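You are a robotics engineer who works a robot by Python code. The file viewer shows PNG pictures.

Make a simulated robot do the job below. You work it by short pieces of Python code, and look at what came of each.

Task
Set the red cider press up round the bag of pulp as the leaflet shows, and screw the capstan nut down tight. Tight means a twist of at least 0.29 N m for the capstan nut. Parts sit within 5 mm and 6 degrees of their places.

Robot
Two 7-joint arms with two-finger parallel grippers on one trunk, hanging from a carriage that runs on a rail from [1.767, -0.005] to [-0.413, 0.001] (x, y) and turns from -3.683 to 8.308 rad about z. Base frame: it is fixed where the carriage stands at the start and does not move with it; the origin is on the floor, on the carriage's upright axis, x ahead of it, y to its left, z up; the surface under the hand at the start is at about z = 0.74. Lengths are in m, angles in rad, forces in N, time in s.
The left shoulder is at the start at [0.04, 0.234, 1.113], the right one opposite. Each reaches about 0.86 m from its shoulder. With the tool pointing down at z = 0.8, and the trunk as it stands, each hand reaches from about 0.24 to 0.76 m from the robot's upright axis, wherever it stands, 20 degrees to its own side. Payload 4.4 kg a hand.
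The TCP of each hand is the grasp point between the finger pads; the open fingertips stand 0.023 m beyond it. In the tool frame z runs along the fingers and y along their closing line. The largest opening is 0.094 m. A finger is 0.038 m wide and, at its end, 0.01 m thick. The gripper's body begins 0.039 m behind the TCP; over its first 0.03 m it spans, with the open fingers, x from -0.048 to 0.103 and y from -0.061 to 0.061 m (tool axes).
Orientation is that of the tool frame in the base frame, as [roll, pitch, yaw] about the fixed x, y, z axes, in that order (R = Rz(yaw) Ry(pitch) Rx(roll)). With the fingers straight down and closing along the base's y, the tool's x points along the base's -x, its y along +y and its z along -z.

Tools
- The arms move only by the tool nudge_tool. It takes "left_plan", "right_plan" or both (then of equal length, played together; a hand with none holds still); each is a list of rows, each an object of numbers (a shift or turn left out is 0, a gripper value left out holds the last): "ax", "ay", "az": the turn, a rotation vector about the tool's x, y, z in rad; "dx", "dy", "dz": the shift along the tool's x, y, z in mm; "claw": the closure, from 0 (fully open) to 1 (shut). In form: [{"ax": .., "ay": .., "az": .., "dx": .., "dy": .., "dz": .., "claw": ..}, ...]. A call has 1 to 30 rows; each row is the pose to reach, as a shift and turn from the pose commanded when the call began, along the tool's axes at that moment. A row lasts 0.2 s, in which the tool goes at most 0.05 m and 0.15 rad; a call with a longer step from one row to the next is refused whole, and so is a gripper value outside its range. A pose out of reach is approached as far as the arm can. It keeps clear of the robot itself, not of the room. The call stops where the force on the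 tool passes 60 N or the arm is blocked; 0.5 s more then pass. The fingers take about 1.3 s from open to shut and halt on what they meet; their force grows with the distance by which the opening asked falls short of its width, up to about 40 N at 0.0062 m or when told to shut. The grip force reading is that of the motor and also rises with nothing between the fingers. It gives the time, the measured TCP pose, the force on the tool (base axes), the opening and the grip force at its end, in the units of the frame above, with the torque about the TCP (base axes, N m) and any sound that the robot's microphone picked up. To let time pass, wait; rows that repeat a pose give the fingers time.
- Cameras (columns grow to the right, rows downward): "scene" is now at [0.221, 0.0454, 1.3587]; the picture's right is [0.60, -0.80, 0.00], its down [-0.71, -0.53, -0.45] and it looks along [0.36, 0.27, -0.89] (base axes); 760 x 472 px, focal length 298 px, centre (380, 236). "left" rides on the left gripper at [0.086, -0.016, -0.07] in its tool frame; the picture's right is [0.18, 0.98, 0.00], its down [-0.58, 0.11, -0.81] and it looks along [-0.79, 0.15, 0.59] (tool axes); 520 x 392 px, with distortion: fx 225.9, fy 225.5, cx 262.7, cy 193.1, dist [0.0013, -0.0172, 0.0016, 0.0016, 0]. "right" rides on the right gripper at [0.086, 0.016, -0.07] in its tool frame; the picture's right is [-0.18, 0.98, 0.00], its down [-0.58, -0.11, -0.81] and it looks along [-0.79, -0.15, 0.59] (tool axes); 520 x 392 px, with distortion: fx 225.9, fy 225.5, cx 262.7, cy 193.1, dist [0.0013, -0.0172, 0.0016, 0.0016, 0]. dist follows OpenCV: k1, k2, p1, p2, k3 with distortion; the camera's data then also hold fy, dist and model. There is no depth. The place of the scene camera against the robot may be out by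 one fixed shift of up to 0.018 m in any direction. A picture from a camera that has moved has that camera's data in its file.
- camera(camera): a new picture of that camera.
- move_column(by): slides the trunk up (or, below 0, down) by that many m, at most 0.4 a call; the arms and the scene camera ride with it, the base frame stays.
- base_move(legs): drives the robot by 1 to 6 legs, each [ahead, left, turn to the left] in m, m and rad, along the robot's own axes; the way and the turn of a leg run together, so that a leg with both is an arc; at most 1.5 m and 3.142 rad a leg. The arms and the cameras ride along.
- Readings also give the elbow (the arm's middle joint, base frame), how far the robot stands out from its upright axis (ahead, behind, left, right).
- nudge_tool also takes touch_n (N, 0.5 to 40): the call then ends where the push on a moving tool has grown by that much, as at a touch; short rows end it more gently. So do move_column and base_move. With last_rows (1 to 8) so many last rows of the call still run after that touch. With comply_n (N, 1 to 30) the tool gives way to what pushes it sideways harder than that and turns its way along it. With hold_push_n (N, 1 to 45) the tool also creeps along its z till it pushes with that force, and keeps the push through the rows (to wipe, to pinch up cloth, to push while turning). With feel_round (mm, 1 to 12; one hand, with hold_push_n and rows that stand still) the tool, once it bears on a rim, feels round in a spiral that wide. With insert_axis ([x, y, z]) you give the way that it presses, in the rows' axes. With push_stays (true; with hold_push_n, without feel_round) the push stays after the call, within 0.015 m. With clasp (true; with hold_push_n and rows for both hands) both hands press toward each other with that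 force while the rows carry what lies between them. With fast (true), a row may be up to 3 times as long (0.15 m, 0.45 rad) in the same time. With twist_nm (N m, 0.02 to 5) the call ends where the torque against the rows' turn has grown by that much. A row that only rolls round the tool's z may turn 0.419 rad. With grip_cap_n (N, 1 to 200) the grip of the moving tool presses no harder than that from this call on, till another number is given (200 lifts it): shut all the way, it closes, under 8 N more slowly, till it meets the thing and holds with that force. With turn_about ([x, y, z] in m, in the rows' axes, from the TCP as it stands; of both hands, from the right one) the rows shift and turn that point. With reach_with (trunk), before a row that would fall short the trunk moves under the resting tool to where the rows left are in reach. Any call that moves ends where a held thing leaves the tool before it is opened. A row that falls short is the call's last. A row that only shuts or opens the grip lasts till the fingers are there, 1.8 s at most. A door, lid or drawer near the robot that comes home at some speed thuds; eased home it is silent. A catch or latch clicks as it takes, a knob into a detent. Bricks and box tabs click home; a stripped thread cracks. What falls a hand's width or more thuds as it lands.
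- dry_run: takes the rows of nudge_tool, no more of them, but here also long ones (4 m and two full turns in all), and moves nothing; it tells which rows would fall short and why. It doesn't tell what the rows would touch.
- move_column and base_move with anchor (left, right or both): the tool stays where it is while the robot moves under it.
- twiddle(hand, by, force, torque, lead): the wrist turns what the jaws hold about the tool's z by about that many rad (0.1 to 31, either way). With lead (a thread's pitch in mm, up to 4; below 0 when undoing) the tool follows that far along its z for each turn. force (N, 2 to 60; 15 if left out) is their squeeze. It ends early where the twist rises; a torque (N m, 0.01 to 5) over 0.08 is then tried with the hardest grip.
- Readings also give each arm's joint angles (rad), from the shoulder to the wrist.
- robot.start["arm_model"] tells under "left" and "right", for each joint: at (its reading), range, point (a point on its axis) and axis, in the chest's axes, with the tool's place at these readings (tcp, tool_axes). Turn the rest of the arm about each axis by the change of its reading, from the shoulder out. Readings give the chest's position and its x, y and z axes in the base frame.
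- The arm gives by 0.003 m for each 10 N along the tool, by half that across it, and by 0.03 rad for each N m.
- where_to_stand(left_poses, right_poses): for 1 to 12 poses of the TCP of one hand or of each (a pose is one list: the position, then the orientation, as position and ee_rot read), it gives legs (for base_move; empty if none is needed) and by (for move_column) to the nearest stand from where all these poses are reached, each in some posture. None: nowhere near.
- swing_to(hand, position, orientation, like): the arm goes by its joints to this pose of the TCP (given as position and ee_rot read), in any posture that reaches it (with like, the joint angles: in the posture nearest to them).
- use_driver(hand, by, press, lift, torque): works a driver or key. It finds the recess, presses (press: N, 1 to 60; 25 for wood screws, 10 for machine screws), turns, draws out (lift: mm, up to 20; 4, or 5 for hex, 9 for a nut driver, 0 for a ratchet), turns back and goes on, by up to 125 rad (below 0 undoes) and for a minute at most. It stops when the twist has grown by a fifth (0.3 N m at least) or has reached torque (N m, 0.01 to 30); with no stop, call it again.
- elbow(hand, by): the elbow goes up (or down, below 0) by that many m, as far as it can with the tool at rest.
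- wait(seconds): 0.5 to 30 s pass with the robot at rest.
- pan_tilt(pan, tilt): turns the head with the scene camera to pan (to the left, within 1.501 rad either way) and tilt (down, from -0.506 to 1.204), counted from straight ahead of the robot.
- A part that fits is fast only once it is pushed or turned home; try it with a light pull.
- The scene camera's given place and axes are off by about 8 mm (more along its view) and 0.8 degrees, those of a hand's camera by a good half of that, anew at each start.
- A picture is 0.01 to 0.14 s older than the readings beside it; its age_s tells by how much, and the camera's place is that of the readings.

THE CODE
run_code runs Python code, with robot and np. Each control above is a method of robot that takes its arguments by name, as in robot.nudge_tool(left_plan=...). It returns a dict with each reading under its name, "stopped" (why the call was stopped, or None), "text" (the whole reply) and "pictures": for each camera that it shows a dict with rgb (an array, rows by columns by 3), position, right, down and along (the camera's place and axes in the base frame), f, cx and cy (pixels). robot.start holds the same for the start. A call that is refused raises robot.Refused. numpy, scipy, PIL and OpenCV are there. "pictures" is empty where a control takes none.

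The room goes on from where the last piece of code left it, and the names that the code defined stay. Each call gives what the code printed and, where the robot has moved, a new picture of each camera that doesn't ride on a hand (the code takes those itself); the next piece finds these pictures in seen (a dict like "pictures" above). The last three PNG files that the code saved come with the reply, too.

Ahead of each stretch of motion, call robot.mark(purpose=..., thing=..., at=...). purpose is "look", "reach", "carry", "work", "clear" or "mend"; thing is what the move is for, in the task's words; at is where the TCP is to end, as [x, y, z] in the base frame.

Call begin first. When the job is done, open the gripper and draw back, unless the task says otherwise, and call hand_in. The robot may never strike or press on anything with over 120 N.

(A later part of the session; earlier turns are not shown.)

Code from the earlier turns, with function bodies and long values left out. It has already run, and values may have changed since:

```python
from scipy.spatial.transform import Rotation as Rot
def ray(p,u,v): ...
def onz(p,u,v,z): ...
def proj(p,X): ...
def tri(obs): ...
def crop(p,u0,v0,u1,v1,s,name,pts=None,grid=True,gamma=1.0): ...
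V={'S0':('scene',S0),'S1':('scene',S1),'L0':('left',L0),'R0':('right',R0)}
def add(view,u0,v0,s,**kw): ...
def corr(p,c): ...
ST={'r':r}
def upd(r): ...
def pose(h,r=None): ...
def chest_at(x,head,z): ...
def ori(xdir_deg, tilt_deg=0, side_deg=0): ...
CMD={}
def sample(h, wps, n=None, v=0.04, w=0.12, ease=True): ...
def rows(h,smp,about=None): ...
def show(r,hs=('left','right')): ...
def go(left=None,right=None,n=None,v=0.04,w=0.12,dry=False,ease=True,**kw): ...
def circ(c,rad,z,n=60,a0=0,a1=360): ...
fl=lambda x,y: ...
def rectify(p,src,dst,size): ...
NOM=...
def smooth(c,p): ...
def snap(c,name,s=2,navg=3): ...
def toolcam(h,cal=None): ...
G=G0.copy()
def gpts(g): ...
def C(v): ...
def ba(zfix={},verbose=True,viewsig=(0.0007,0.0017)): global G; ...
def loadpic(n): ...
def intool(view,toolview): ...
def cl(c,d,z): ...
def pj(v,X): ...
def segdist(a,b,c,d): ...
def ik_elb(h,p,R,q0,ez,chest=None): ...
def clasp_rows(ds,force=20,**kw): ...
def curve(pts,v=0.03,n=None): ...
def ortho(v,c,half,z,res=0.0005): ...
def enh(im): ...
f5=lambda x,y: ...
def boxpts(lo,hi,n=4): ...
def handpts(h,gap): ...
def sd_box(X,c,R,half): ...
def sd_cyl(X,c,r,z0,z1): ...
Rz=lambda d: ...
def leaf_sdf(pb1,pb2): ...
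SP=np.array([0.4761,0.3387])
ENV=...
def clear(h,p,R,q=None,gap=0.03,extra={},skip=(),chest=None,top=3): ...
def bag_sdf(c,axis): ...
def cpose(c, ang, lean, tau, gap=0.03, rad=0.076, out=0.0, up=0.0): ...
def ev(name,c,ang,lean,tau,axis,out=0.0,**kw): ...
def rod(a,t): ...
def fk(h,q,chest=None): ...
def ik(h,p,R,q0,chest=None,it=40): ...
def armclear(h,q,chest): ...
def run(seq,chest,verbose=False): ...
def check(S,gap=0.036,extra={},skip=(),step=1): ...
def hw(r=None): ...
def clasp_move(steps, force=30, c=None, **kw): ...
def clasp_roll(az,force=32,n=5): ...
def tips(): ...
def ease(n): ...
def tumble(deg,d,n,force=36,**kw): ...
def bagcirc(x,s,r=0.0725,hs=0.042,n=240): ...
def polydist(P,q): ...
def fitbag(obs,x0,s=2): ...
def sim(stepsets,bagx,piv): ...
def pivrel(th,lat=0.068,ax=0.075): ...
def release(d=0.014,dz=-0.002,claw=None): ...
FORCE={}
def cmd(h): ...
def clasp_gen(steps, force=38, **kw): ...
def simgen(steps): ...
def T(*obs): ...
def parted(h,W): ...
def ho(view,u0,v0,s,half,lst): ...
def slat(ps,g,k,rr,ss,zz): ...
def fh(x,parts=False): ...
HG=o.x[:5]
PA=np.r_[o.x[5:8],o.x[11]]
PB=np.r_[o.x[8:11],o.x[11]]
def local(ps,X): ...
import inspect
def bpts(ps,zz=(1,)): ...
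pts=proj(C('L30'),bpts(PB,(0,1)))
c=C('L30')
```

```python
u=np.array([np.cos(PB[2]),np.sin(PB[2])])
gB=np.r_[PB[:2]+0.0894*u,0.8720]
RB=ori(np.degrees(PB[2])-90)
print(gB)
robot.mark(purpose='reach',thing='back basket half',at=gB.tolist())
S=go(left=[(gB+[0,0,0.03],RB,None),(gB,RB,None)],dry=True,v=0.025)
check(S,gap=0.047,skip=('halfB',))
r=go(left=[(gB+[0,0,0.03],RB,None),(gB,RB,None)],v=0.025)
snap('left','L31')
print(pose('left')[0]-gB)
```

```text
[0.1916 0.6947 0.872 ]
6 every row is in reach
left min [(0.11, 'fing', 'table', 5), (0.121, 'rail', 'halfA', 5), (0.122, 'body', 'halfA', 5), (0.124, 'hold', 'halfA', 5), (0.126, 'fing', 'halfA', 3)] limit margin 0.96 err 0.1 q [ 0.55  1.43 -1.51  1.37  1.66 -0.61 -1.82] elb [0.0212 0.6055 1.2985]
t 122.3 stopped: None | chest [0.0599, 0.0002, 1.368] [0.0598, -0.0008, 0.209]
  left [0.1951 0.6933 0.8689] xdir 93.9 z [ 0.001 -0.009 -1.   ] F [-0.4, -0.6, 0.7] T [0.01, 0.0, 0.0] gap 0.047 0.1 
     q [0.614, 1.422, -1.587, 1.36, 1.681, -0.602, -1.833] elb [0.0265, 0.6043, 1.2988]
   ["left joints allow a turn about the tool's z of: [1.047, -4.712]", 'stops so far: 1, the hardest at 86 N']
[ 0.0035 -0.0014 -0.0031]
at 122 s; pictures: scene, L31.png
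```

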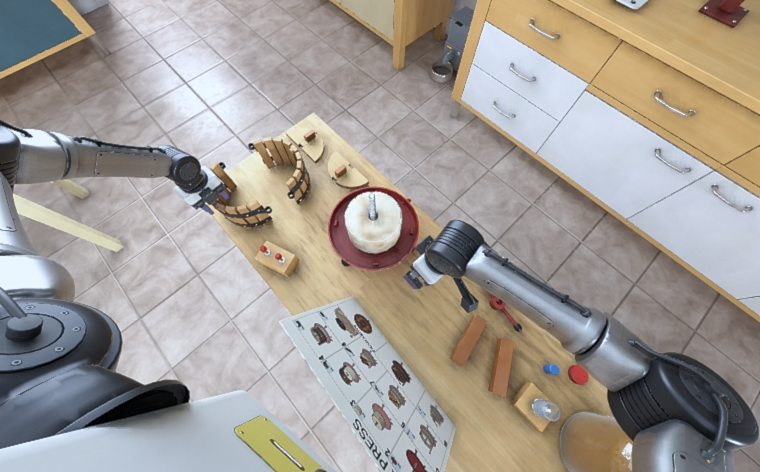

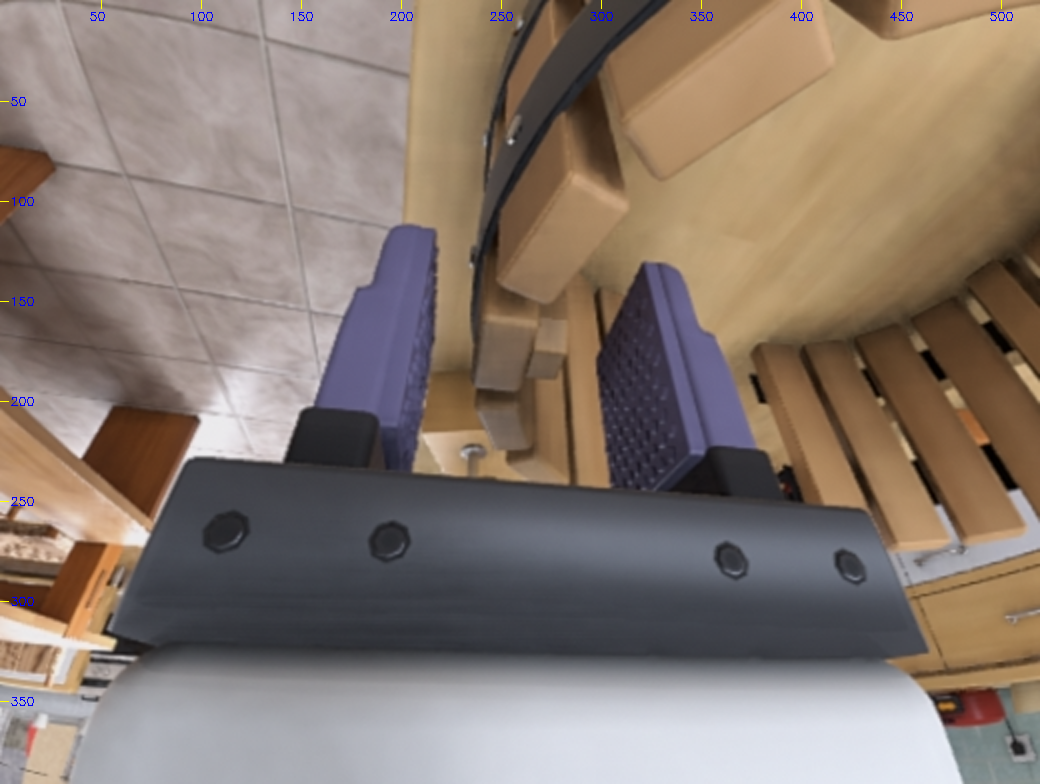

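```python
print(CMD, FORCE)
rr=robot.camera(camera='left'); print(rr.keys()); print(rr['text'][:600])
pts=proj(C('L31'),bpts(PB,(0,1)))
crop(V['L31'][1],210,40,340,250,6,'a.png',pts=pts)
```

```text
{'left': (array([0.1916, 0.6947, 0.872 ]), Rotation.from_matrix(array([[-0.0696,  0.9976,  0.    ],
                            [ 0.9976,  0.0696,  0.    ],
                            [ 0.    ,  0.    , -1.    ]]))), 'right': (array([0.462, 0.14 , 0.975]), Rotation.from_matrix(array([[-0.0345, -0.9994,  0.0055],
                            [-0.9871,  0.0349,  0.1563],
                            [-0.1564, -0.    , -0.9877]])))} {}
dict_keys(['stopped', 'text', 'taken', 'pictures'])
taken
at 122 s; pictures: a.png
```

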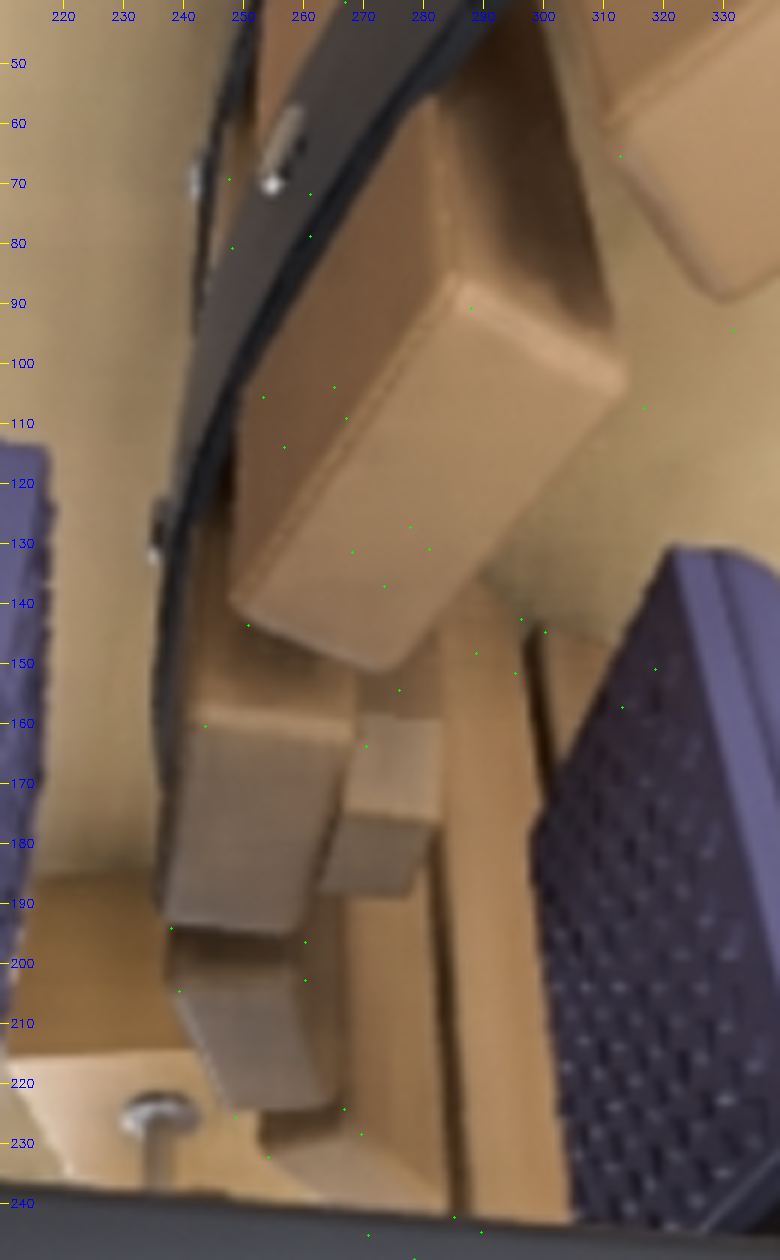

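```python
def tcp_from_cam(h,p=None):
    p=p or robot.camera(camera=h)['pictures'][h]
    o,Rc=NOM[h]
    Rw=Rot.from_matrix(np.c_[p['right'],p['down'],p['along']])
    R=Rw*Rc.inv()
    return np.array(p['position'])-R.apply(o),R
for h in ('left','right'):
    p,R=tcp_from_cam(h); print(h,p,R.as_euler('xyz'),pose(h)[0],pose(h)[1].as_euler('xyz'))
```

```text
left [0.1924 0.693  0.8685] [3.1393 0.0108 1.6375] [0.1951 0.6933 0.8689] [3.141 0.009 1.639]
right [0.4601 0.1372 0.9766] [ 3.1397  0.1608 -1.6038] [0.461  0.1361 0.9788] [ 3.141  0.16  -1.604]
at 122 s; pictures: none, as the robot has not moved
```

```python
KP={'left':0.001**2,'right':0.0012**2}
def _cmd(h):
    p,R=pose(h)
    if h in CMD:
        pc,Rc=CMD[h]
        if np.linalg.norm(pc-p)<0.008 and (Rc.inv()*R).magnitude()<0.03: return pc,Rc
    return p,R
def kal(h,p,R,sig=0.0016):
    if h not in CMD:
        CMD[h]=(np.array(p),R); KP[h]=sig**2; return
    pc,Rc=CMD[h]
    if np.linalg.norm(pc-p)>0.009 or (Rc.inv()*R).magnitude()>0.04:
        print('  (cmd differs from reading by',np.round(p-pc,4),round((Rc.inv()*R).magnitude(),3),')'); return
    K=KP[h]/(KP[h]+sig**2); KP[h]*=(1-K)
    CMD[h]=(pc+K*(p-pc),Rc*Rot.from_rotvec(0.35*(Rc.inv()*R).as_rotvec()))
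def go(left=None,right=None,n=None,v=0.04,w=0.12,dry=False,ease=True,filt=True,**kw):
    W={h:x for h,x in (('left',left),('right',right)) if x}
    if n is None: n=max(len(sample(h,x,None,v,w,ease)) for h,x in W.items())
    S={h:sample(h,x,n,v,w,ease) for h,x in W.items()}
    pl={h+'_plan':rows(h,S[h]) for h in W}
    if dry:
        print(n,robot.dry_run(**pl)['text']); return S
    d0={h:np.linalg.norm(S[h][-1][0]-cmd(h)[0]) for h in W}
    r=upd(robot.nudge_tool(**pl,**kw))
    for h in W:
        if r['stopped']: CMD.pop(h,None); kal(h,*pose(h)); kal(h,*tcp_from_cam(h))
        else:
            CMD[h]=S[h][-1][:2]; KP[h]+=(0.0002+0.004*d0[h])**2
            if filt and np.linalg.norm(r[h+'_ft_force'])<6:
                kal(h,*pose(h)); kal(h,*tcp_from_cam(h))
    show(r,tuple(W))
    for h in W: print('  est',h,CMD[h][0],CMD[h][1].apply([0,0,1]))
    return r
CMD['left']=(np.array([0.1943,0.6932,0.8692]),pose('left')[1])
CMD['right']=(np.array([0.4609,0.1375,0.977]),pose('right')[1])
robot.mark(purpose='reach',thing='back basket half',at=gB.tolist())
r=go(left=[(gB,RB,0.68),(gB,RB,1.0),(gB,RB,1.0)],n=6,ease=False)
snap('left','L32')
```

```text
t 124.0 stopped: None | chest [0.0598, 0.0, 1.3679] [0.0598, -0.0008, 0.209]
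  left [0.1926 0.6932 0.8725] xdir 93.8 z [ 0.     0.003 -1.   ] F [0.3, 1.0, -0.3] T [0.02, 0.11, 0.02] gap 0.0201 39.9 
     q [0.614, 1.433, -1.587, 1.37, 1.66, -0.6, -1.815] elb [0.0243, 0.6031, 1.3015]
   ["left joints allow a turn about the tool's z of: [1.047, -4.712]", 'stops so far: 1, the hardest at 86 N']
  est left [0.1912 0.6943 0.8718] [ 0.0002  0.0021 -1.    ]
at 124 s; pictures: scene, L32.png
```

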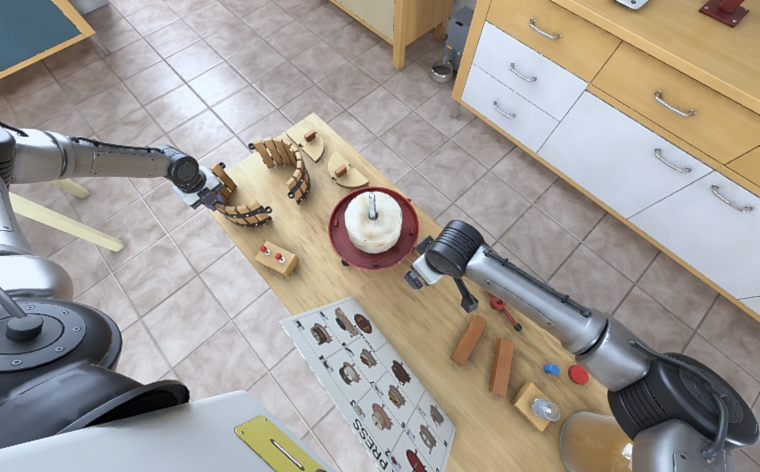

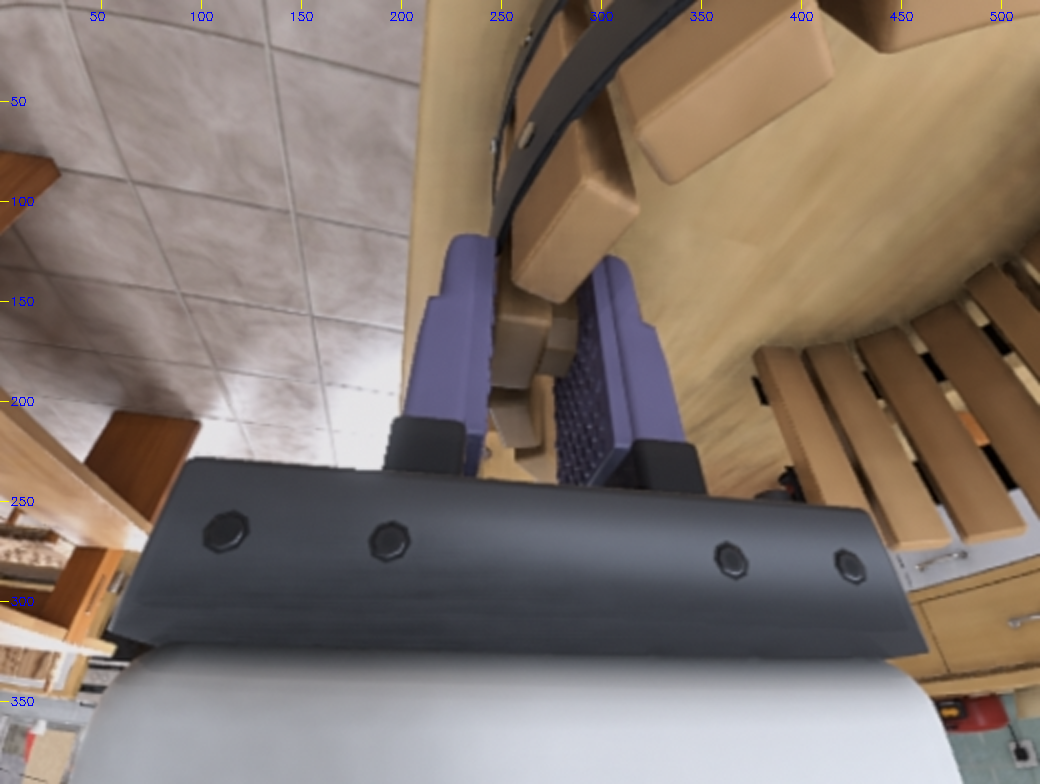

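```python
pts=proj(C('L32'),bpts(PB,(1,)))
crop(V['L32'][1],215,90,325,240,8,'a.png',pts=pts,gamma=0.7)
c=C('L31')
# hoop top edge: intersect rays with the slat's outer plane
def on_r(c,u,v,rr,ps):
    o,d=np.array(c['position']),ray(c,u,v)
    d=d[1] if isinstance(d,tuple) else d
    from scipy.optimize import brentq
    ts=np.linspace(0.03,0.3,2000); X=o+ts[:,None]*d; e=np.linalg.norm(X[:,:2]-ps[:2],axis=1)-rr
    i=np.where(np.sign(e[1:])!=np.sign(e[:-1]))[0]
    return [np.round(local(ps,X[k]),4) for k in i]
```

```text
at 124 s; pictures: a.png
```

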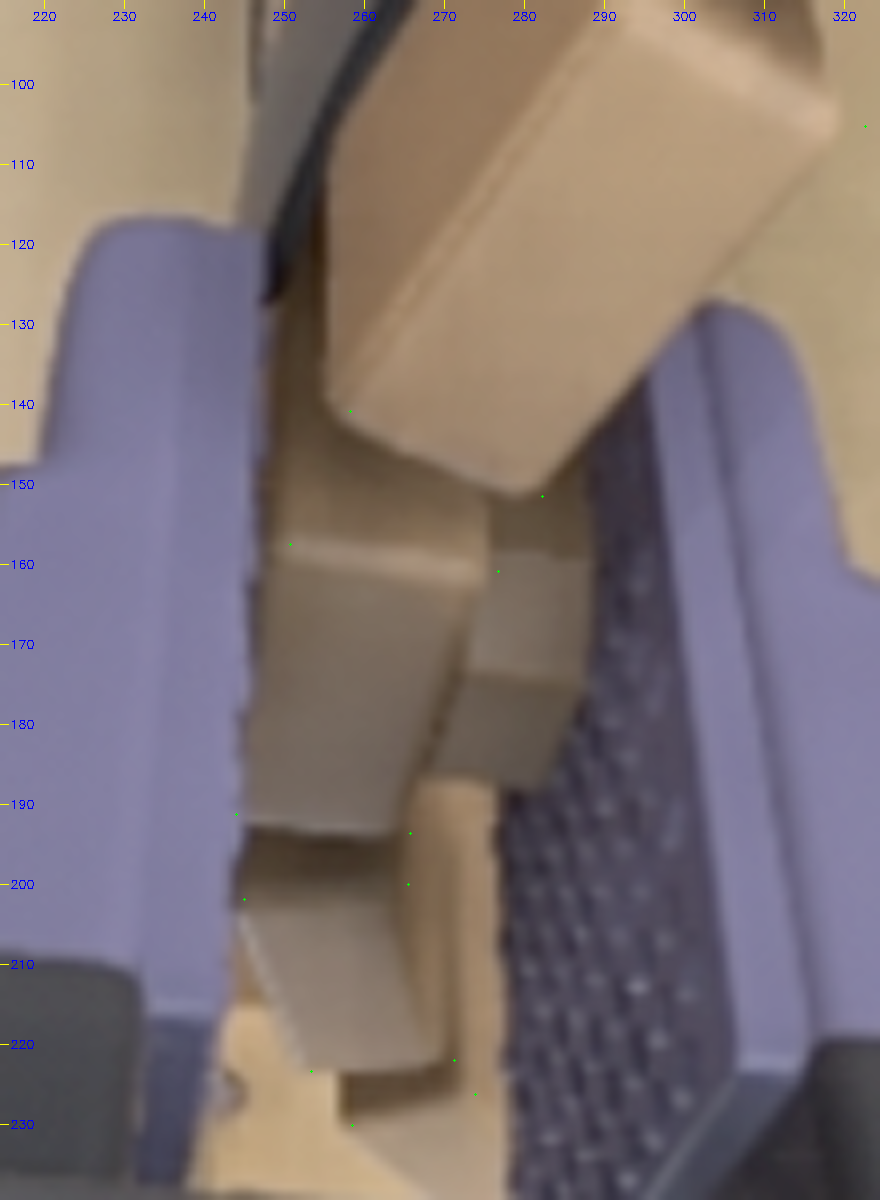

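```python
def basket_pts(ps):
    P=[slat(ps,HG,k,rr,ss,z) for k in range(-4,5) for rr in (0,1.25) for ss in (-1,1) for z in (0,0.25,0.5,0.75,1)]
    u=np.array([np.cos(ps[2]),np.sin(ps[2])]); v=np.array([-u[1],u[0]])
    for s in (-1,1):
        for a,b in ((-0.012,0.115),(0,0.127),(0.012,0.115),(-0.01,0.105)):
            P.append(np.r_[ps[:2]+a*u+s*b*v,ps[3]+0.09])
    return np.array(P)
def held_check(S,h,Pt,skip=()):
    res={}
    for i,(p,R,c) in enumerate(S[h]):
        X=p+R.apply(Pt)
        for k,f in ENV.items():
            if k in skip: continue
            d=np.min(f(X))
            if k not in res or d<res[k][0]: res[k]=(round(float(d),4),i)
    print(sorted(res.items(),key=lambda a:a[1])[:6])
p0,R0=cmd('left'); HB=R0.inv().apply(basket_pts(PB)-p0)
R90=ori(90)
hovB=np.r_[SP[0]-0.0894-0.012,SP[1],0.975]
wp=[(p0+[0,0,0.04],None,None),((0.21,0.63,1.0),ori(92.5),None),((0.285,0.42,1.015),R90,None),((0.345,0.345,0.995),R90,None),(hovB,R90,None)]
S=go(left=wp,dry=True,v=0.028)
check(S,gap=0.02,skip=('halfB',)); held_check(S,'left',HB,skip=('halfB',))
```

```text
21 every row is in reach
left min [(0.045, 'fing', 'pulp', 20), (0.048, 'rail', 'spindle', 20), (0.051, 'body', 'spindle', 20), (0.066, 'hold', 'spindle', 20), (0.12, 'fing', 'table', 0)] limit margin 0.23 err 0.1 q [ 0.83  1.01 -1.4   2.08  1.01 -1.36 -0.68] elb [0.1562 0.5672 1.221 ]
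[('pulp', (0.0124, 20)), ('table', (0.013, 0)), ('tray', (0.0142, 20)), ('halfA', (0.0173, 12)), ('pins', (0.0381, 5)), ('leg', (0.0716, 20))]
at 124 s; pictures: scene
```

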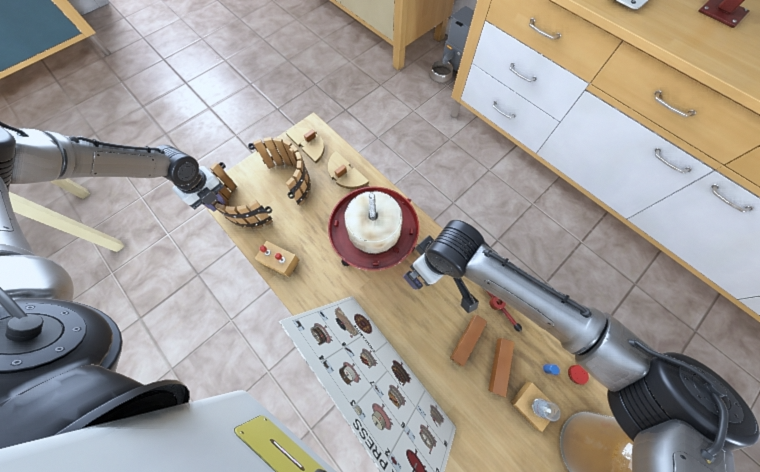

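```python
hovB=np.r_[SP[0]-0.0894-0.016,SP[1],0.982]
wp=[(p0+[0,0,0.04],None,None),((0.205,0.635,1.005),ori(92.5),None),((0.27,0.42,1.025),R90,None),((0.335,0.345,1.005),R90,None),(hovB,R90,None)]
S=go(left=wp,dry=True,v=0.028); held_check(S,'left',HB,skip=('halfB',))
robot.mark(purpose='carry',thing='back basket half',at=[SP[0]-0.0894,SP[1],0.941])
r=go(left=wp,v=0.028)
snap('left','L33'); snap('right','R33'); snap('scene','S33')
```

```text
21 every row is in reach
[('table', (0.0132, 0)), ('pulp', (0.0134, 20)), ('tray', (0.0212, 20)), ('halfA', (0.031, 12)), ('pins', (0.0407, 4)), ('leg', (0.0787, 20))]
t 128.6 stopped: None | chest [0.0606, -0.0002, 1.3687] [0.0598, -0.0008, 0.209]
  left [0.3701 0.34   0.9812] xdir 89.8 z [-0.002 -0.001 -1.   ] F [-0.3, 0.0, -4.4] T [0.02, 0.14, 0.03] gap 0.0201 39.4 
     q [0.822, 1.028, -1.379, 2.105, 1.012, -1.377, -0.682] elb [0.1495, 0.5681, 1.219]
   ["left joints allow a turn about the tool's z of: [2.443, -4.189]", 'stops so far: 1, the hardest at 86 N']
  est left [0.37   0.3397 0.9809] [-0.0015 -0.0004 -1.    ]
at 129 s; pictures: scene, L33.png, R33.png, S33.png
```

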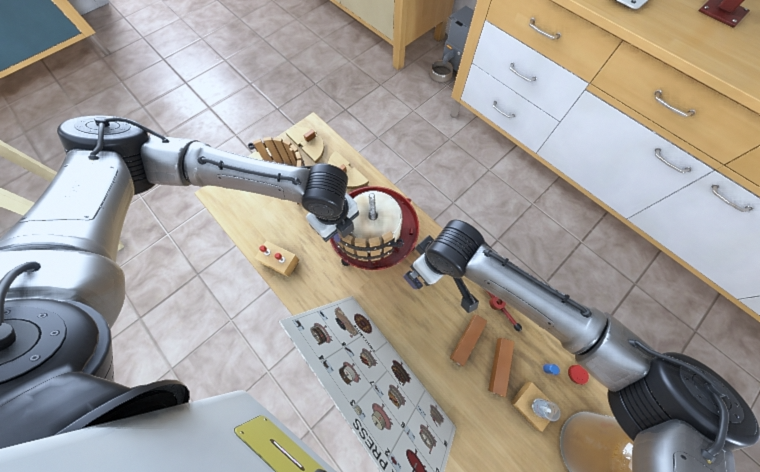

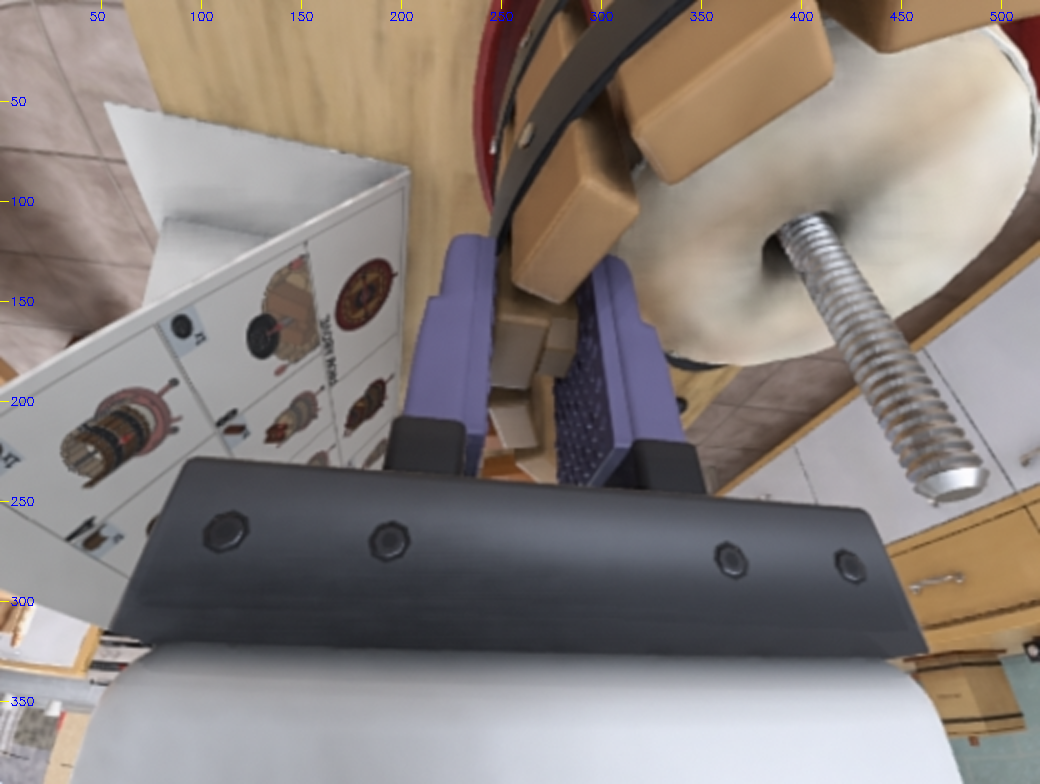

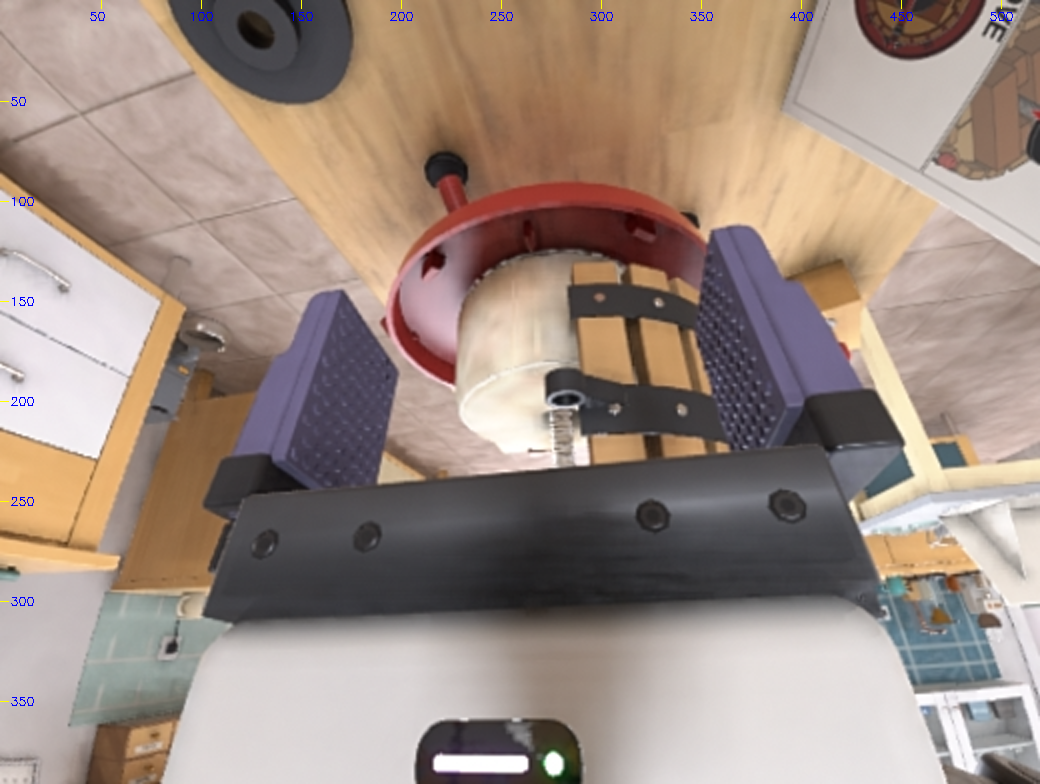

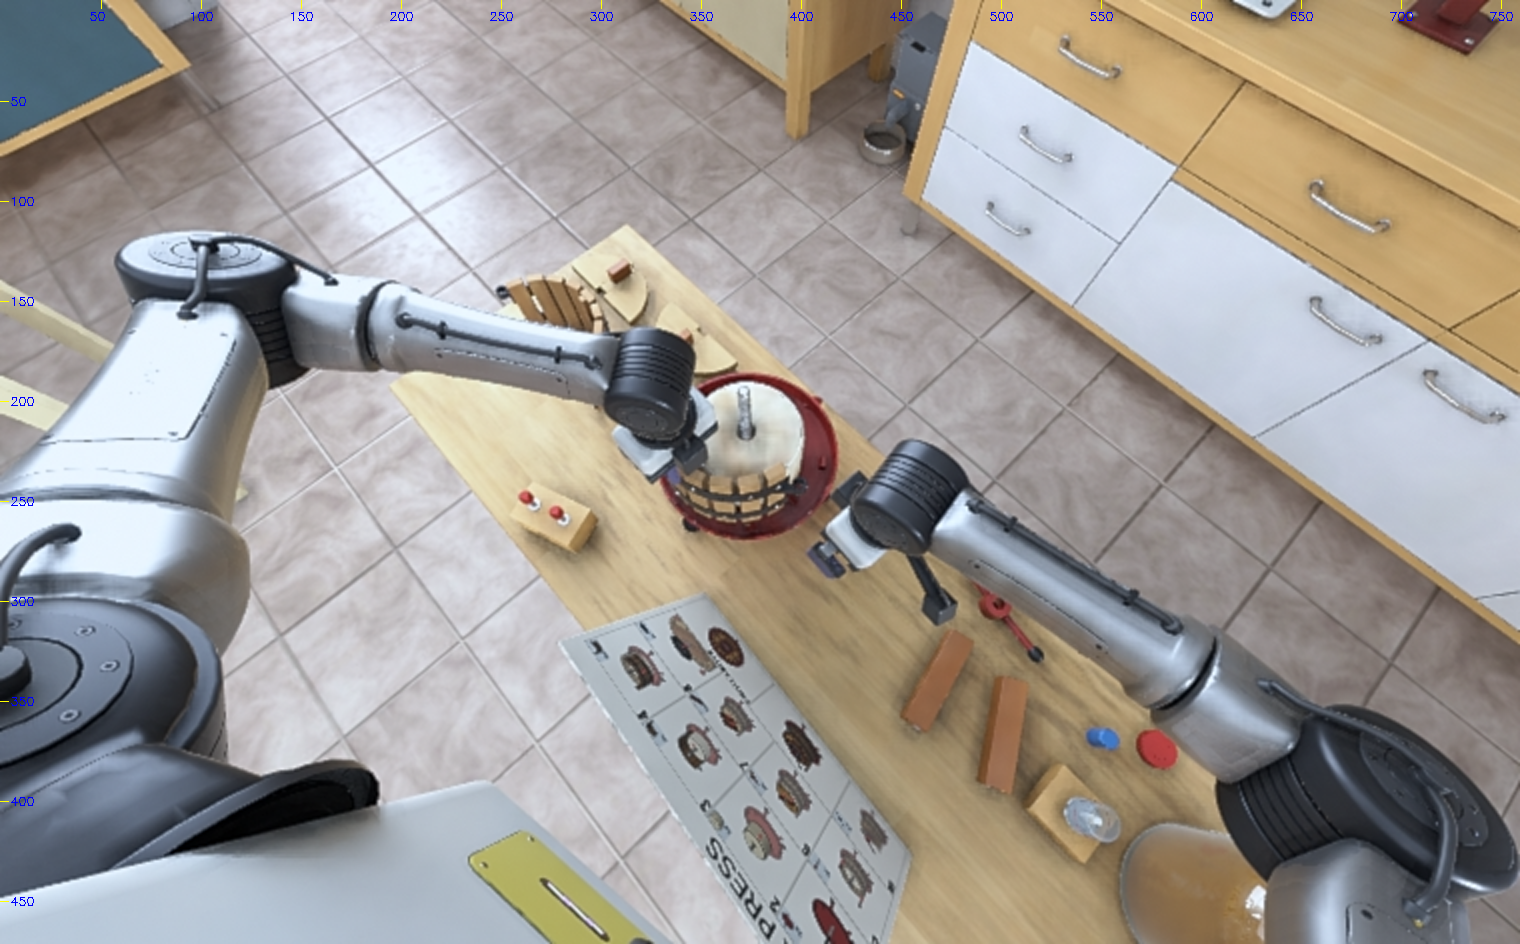

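```python
def held_ps(h,PS0,p0,R0):
    p,R=cmd(h); D=R*R0.inv()
    c=p+D.apply(np.r_[PS0[:2],PS0[3]]-p0); u=D.apply([np.cos(PS0[2]),np.sin(PS0[2]),0])
    return np.array([c[0],c[1],np.arctan2(u[1],u[0]),c[2]])
GB0=(p0,R0)
ps=held_ps('left',PB,*GB0); print(ps,np.degrees(ps[2]))
extra=np.array([[0.4765,0.245,0.822],[0.406,0.255,0.825],[0.546,0.255,0.825],[SP[0],SP[1],0.907]])
pts=proj(C('R33'),np.r_[bpts(ps,(0,)),extra])
crop(V['R33'][1],240,90,360,240,8,'a.png',pts=pts,gamma=0.7)
th=np.linspace(0,2*np.pi,60)
P2=np.r_[bpts(ps,(1,)),np.c_[SP[0]+0.007*np.cos(th),SP[1]+0.007*np.sin(th),th*0+1.001],np.c_[SP[0]+0.0755*np.cos(th),SP[1]+0.0755*np.sin(th),th*0+0.905]]
crop(V['L33'][1],240,0,520,270,4,'b.png',pts=proj(C('L33'),P2))
```

```text
[ 0.4596  0.3397 -3.1415  0.8512] -179.99287058922815
at 129 s; pictures: a.png, b.png
```

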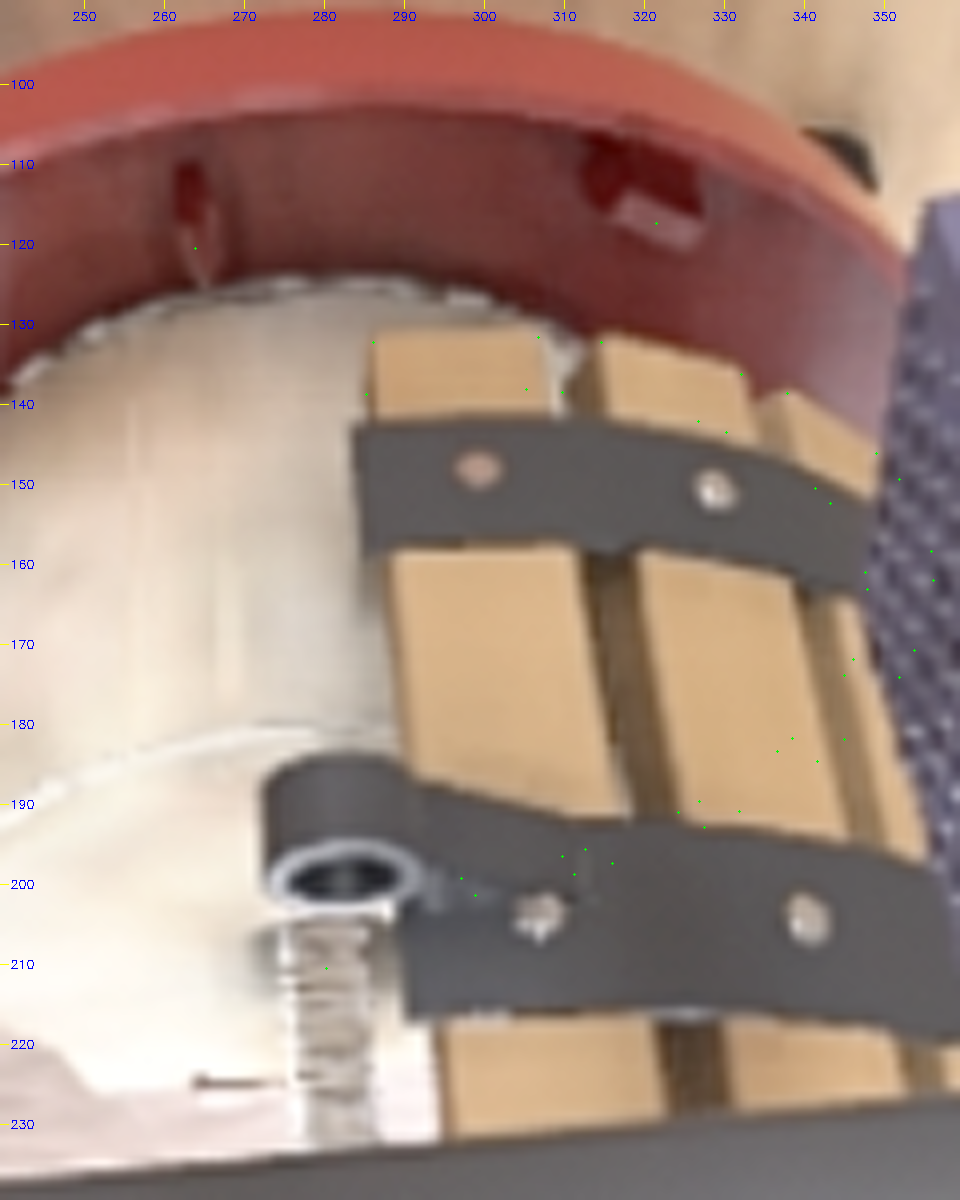

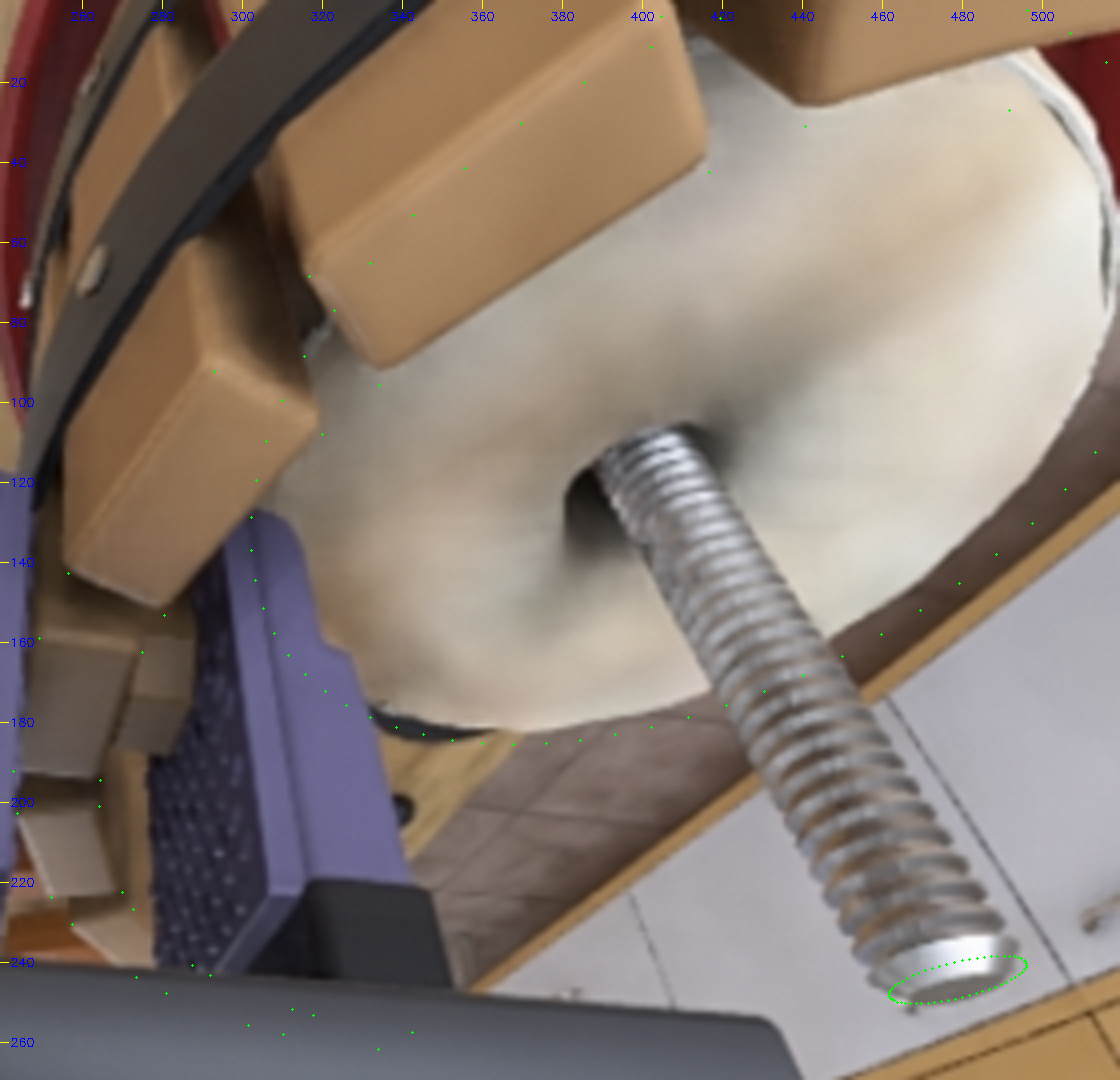

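```python
tB=np.array([SP[0]-0.0896,SP[1],0.9407])
robot.mark(purpose='carry',thing='back basket half',at=tB.tolist())
r=go(left=[(tB+[-0.003,0,0.026],R90,None),(tB+[0,0,0.014],R90,None),(tB+[0,0,-0.003],R90,None)],n=12,ease=False,touch_n=3.5)
print(r['text'][:300])
snap('left','L34'); snap('right','R34')
ps=held_ps('left',PB,*GB0); print(ps,np.degrees(ps[2]))
pts=proj(C('R34'),np.r_[bpts(np.r_[SP[:2],np.pi,0.811],(0,)),extra])
crop(V['R34'][1],230,85,360,235,8,'a.png',pts=pts,gamma=0.7)
```

```text
t 131.7 stopped: stopped in row 12 (left hand): the force on the tool changed by as much as was asked; the commanded pose now lies on the row's line, as far along as the tool got | chest [0.0605, -0.0002, 1.3686] [0.0598, -0.0008, 0.209]
  left [0.3876 0.338  0.9427] xdir 89.8 z [-0.002  0.    -1.   ] F [-0.2, -0.2, -4.7] T [0.11, 0.08, 0.02] gap 0.0201 40.0 
     q [0.789, 0.958, -1.396, 1.979, 0.97, -1.323, -0.719] elb [0.1649, 0.5548, 1.2046]
   ["left joints allow a turn about the tool's z of: [2.443, -5.061]", 'stops so far: 1, the hardest at 86 N', "stopped in row 12 (left hand): the force on the tool changed by as much as was asked; the commanded pose now lies on the row's line, as far along as the tool got"]
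  est left [0.3871 0.3384 0.9422] [-0.0022  0.0002 -1.    ]
time: 131.7
left_position: [0.3876, 0.338, 0.9427]
left_ee_rot: [-3.14, 0.0, 1.568]
left_ft_force: [-0.2, -0.2, -4.7]
left_ft_torque: [0.11, 0.08, 0.02]
left_finger_gap: 0.0201
left_grasp_force: 40.0
left_joint angles: [0.789, 0.958, -1.396, 1.979, 0.97, -1.323, -0.719]
left_elbow: [0.1649, 0.5548, 
[0.4766 0.3384 3.1405 0.8125] 179.93797667291034
at 132 s; pictures: scene, L34.png, R34.png, a.png
```

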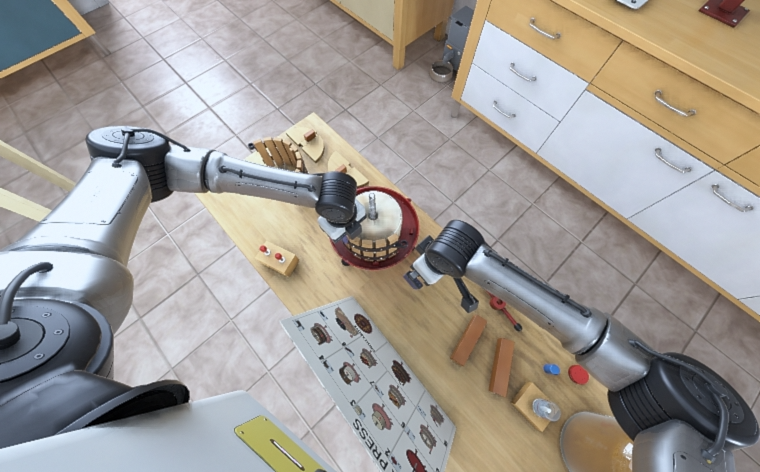

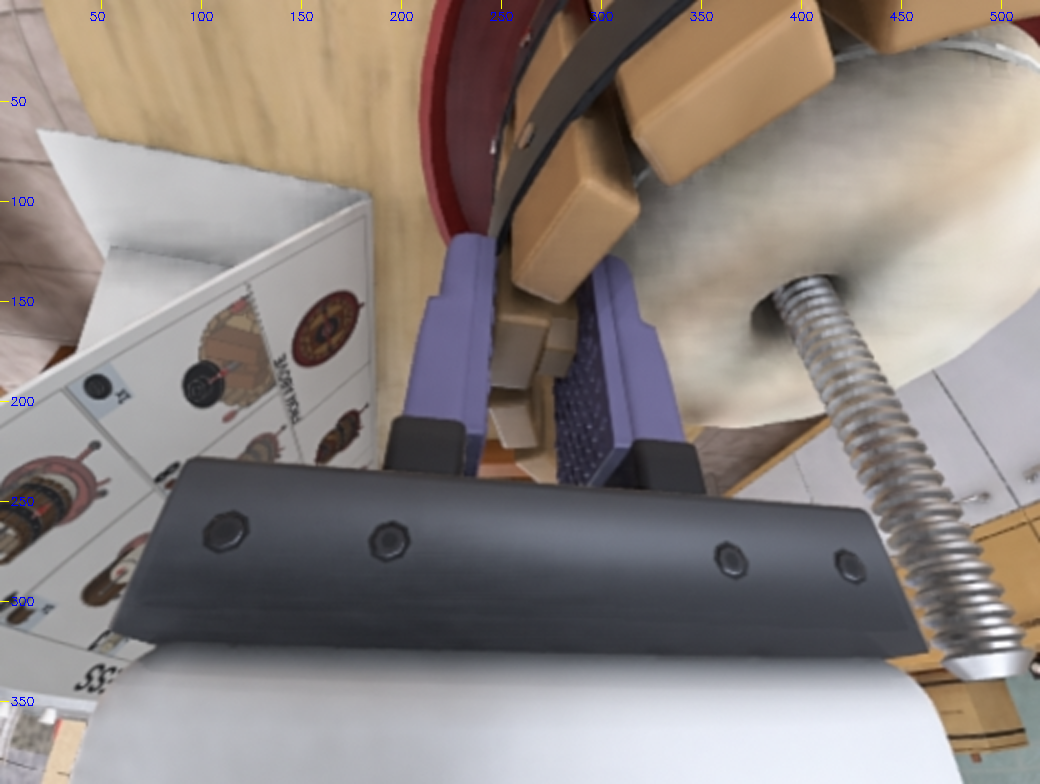

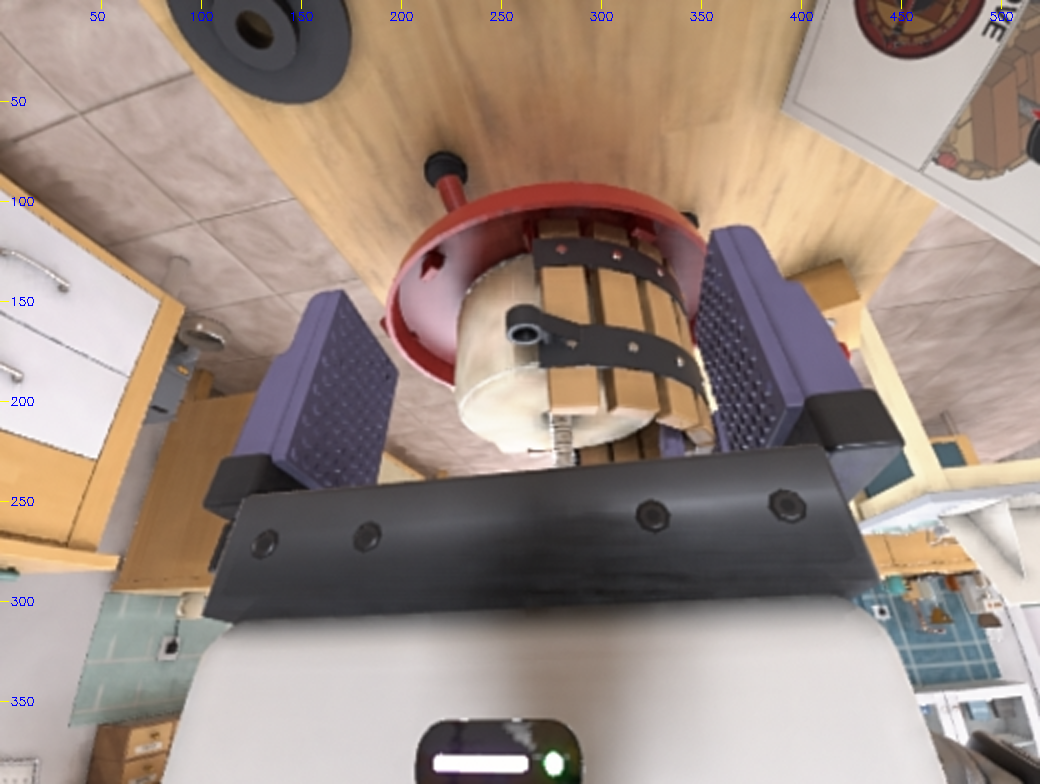

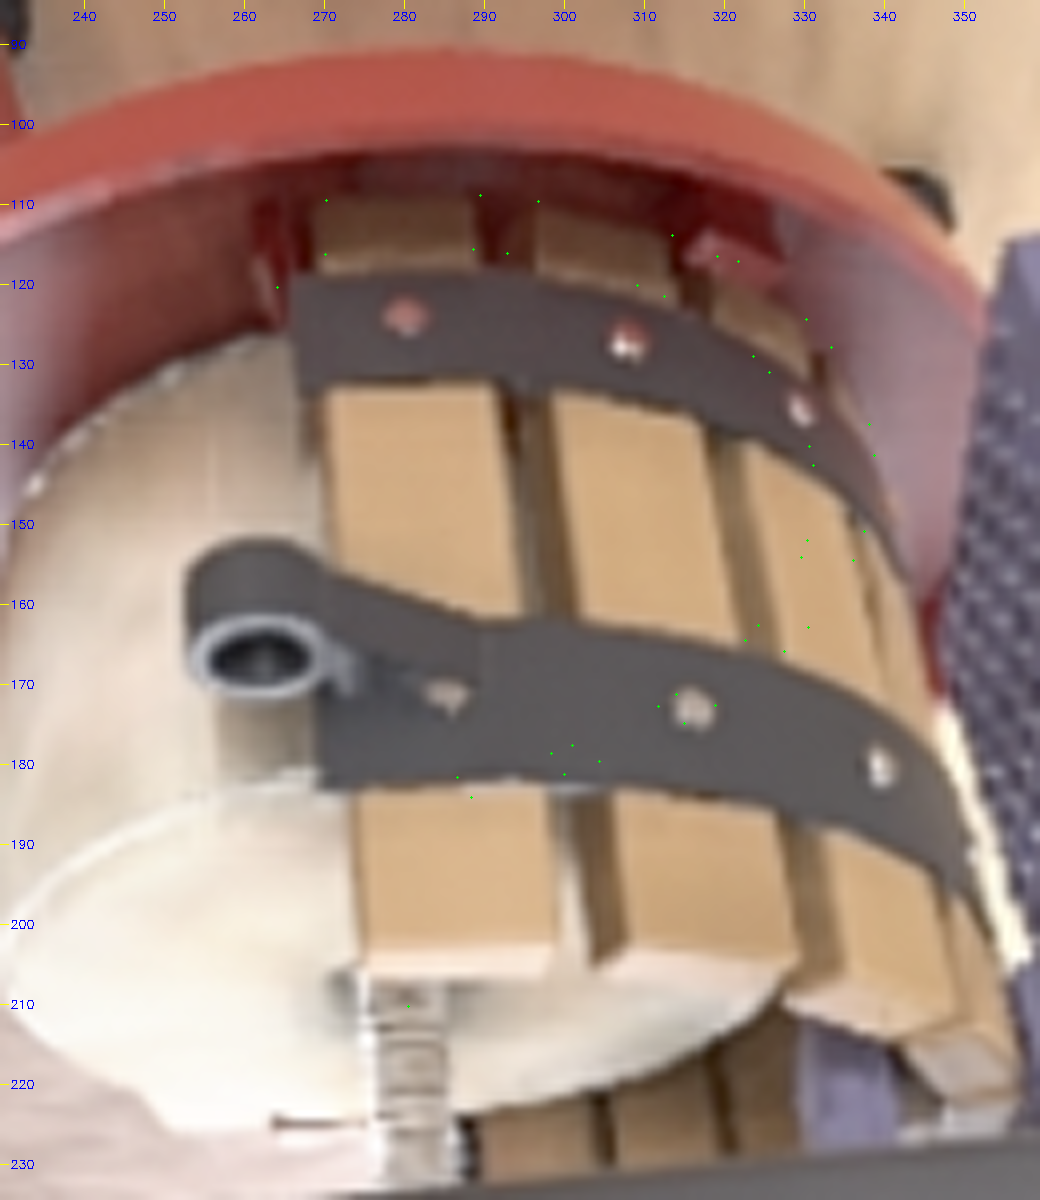

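```python
c=C('R34'); psB=np.r_[SP[:2],np.pi,0.811]
for nm,(u,v),rr in (('hooptop',(286,182.5),0.0995),('slattop',(286,202.3),0.0985),('hoop bottom',(305,162.7),0.1005),('lowhoop top',(282,132),0.0995),('lowhoop bottom',(282,118),0.1005),('eye top',(262,166.5),0.115),('eye bot',(261.5,151.5),0.123)):
    print(nm,on_r(c,u,v,rr,psB)[:1])
u=np.array([np.cos(PA[2]),np.sin(PA[2])])
gA=np.r_[PA[:2]+0.0894*u,0.8725]; RA=ori(np.degrees(PA[2])+90); print(gA)
def ring(X,c,r0,r1,z0,z1):
    X=np.atleast_2d(X); rr=np.linalg.norm(X[:,:2]-c[:2],axis=1)
    a=np.maximum(r0-rr,rr-r1); b=np.maximum(z0-X[:,2],X[:,2]-z1)
    return np.hypot(np.maximum(a,0),np.maximum(b,0))+np.minimum(np.maximum(a,b),0)
print(ENV['halfA'](np.array([[0.4,0.7,0.9],[0.46,0.68,0.9]])))
```

```text
hooptop [array([0.0193, 0.0977, 0.1069])]
slattop [array([0.0172, 0.097 , 0.1289])]
hoop bottom [array([0.0415, 0.0915, 0.0822])]
lowhoop top [array([0.0206, 0.0974, 0.0386])]
lowhoop bottom [array([0.0223, 0.098 , 0.0173])]
eye top [array([-0.0018,  0.115 ,  0.0944])]
eye bot [array([-0.    ,  0.123 ,  0.0819])]
[0.4617 0.68   0.8725]
[0.032 0.032]
at 132 s; pictures: none, as the robot has not moved
```

```python
ENV['halfB']=lambda X: np.maximum(ring(X,SP,0.079,0.102,0.811,0.938),np.atleast_2d(X)[:,0]-SP[0])
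p,R=cmd('left')
robot.mark(purpose='clear',thing='back basket half',at=(p+[0,0,0.05]).tolist())
r=go(left=[(p+[0,0,-0.001],None,0.5)],n=1,ease=False)
p,R=cmd('left')
wp=[(p+[0,0,0.04],None,None),((0.395,0.42,1.0),None,None),((0.45,0.63,0.985),RA,None),(gA+[0,0,0.075],RA,None)]
S=go(left=wp,dry=True,v=0.035); check(S,gap=0.047)
```

```text
t 132.7 stopped: None | chest [0.0607, -0.0001, 1.3687] [0.0598, -0.0008, 0.209]
  left [0.388  0.3387 0.9429] xdir 89.8 z [-0.003  0.002 -1.   ] F [-0.5, -0.1, -1.0] T [0.01, -0.01, 0.0] gap 0.0472 0.2 
     q [0.787, 0.956, -1.396, 1.976, 0.969, -1.323, -0.719] elb [0.1628, 0.5567, 1.2015]
   ["left joints allow a turn about the tool's z of: [2.443, -5.061]", 'stops so far: 1, the hardest at 86 N']
  est left [0.3873 0.3385 0.9415] [-0.0023  0.0007 -1.    ]
14 every row is in reach
left min [(0.011, 'fing', 'halfB', 0), (0.025, 'fing', 'pulp', 0), (0.03, 'body', 'spindle', 0), (0.034, 'rail', 'spindle', 0), (0.04, 'hold', 'spindle', 1)] limit margin 0.46 err 0.0 q [ 0.94  0.97 -1.27  0.91  1.43 -1.18 -1.93] elb [0.1839 0.564  1.2373]
at 133 s; pictures: scene
```

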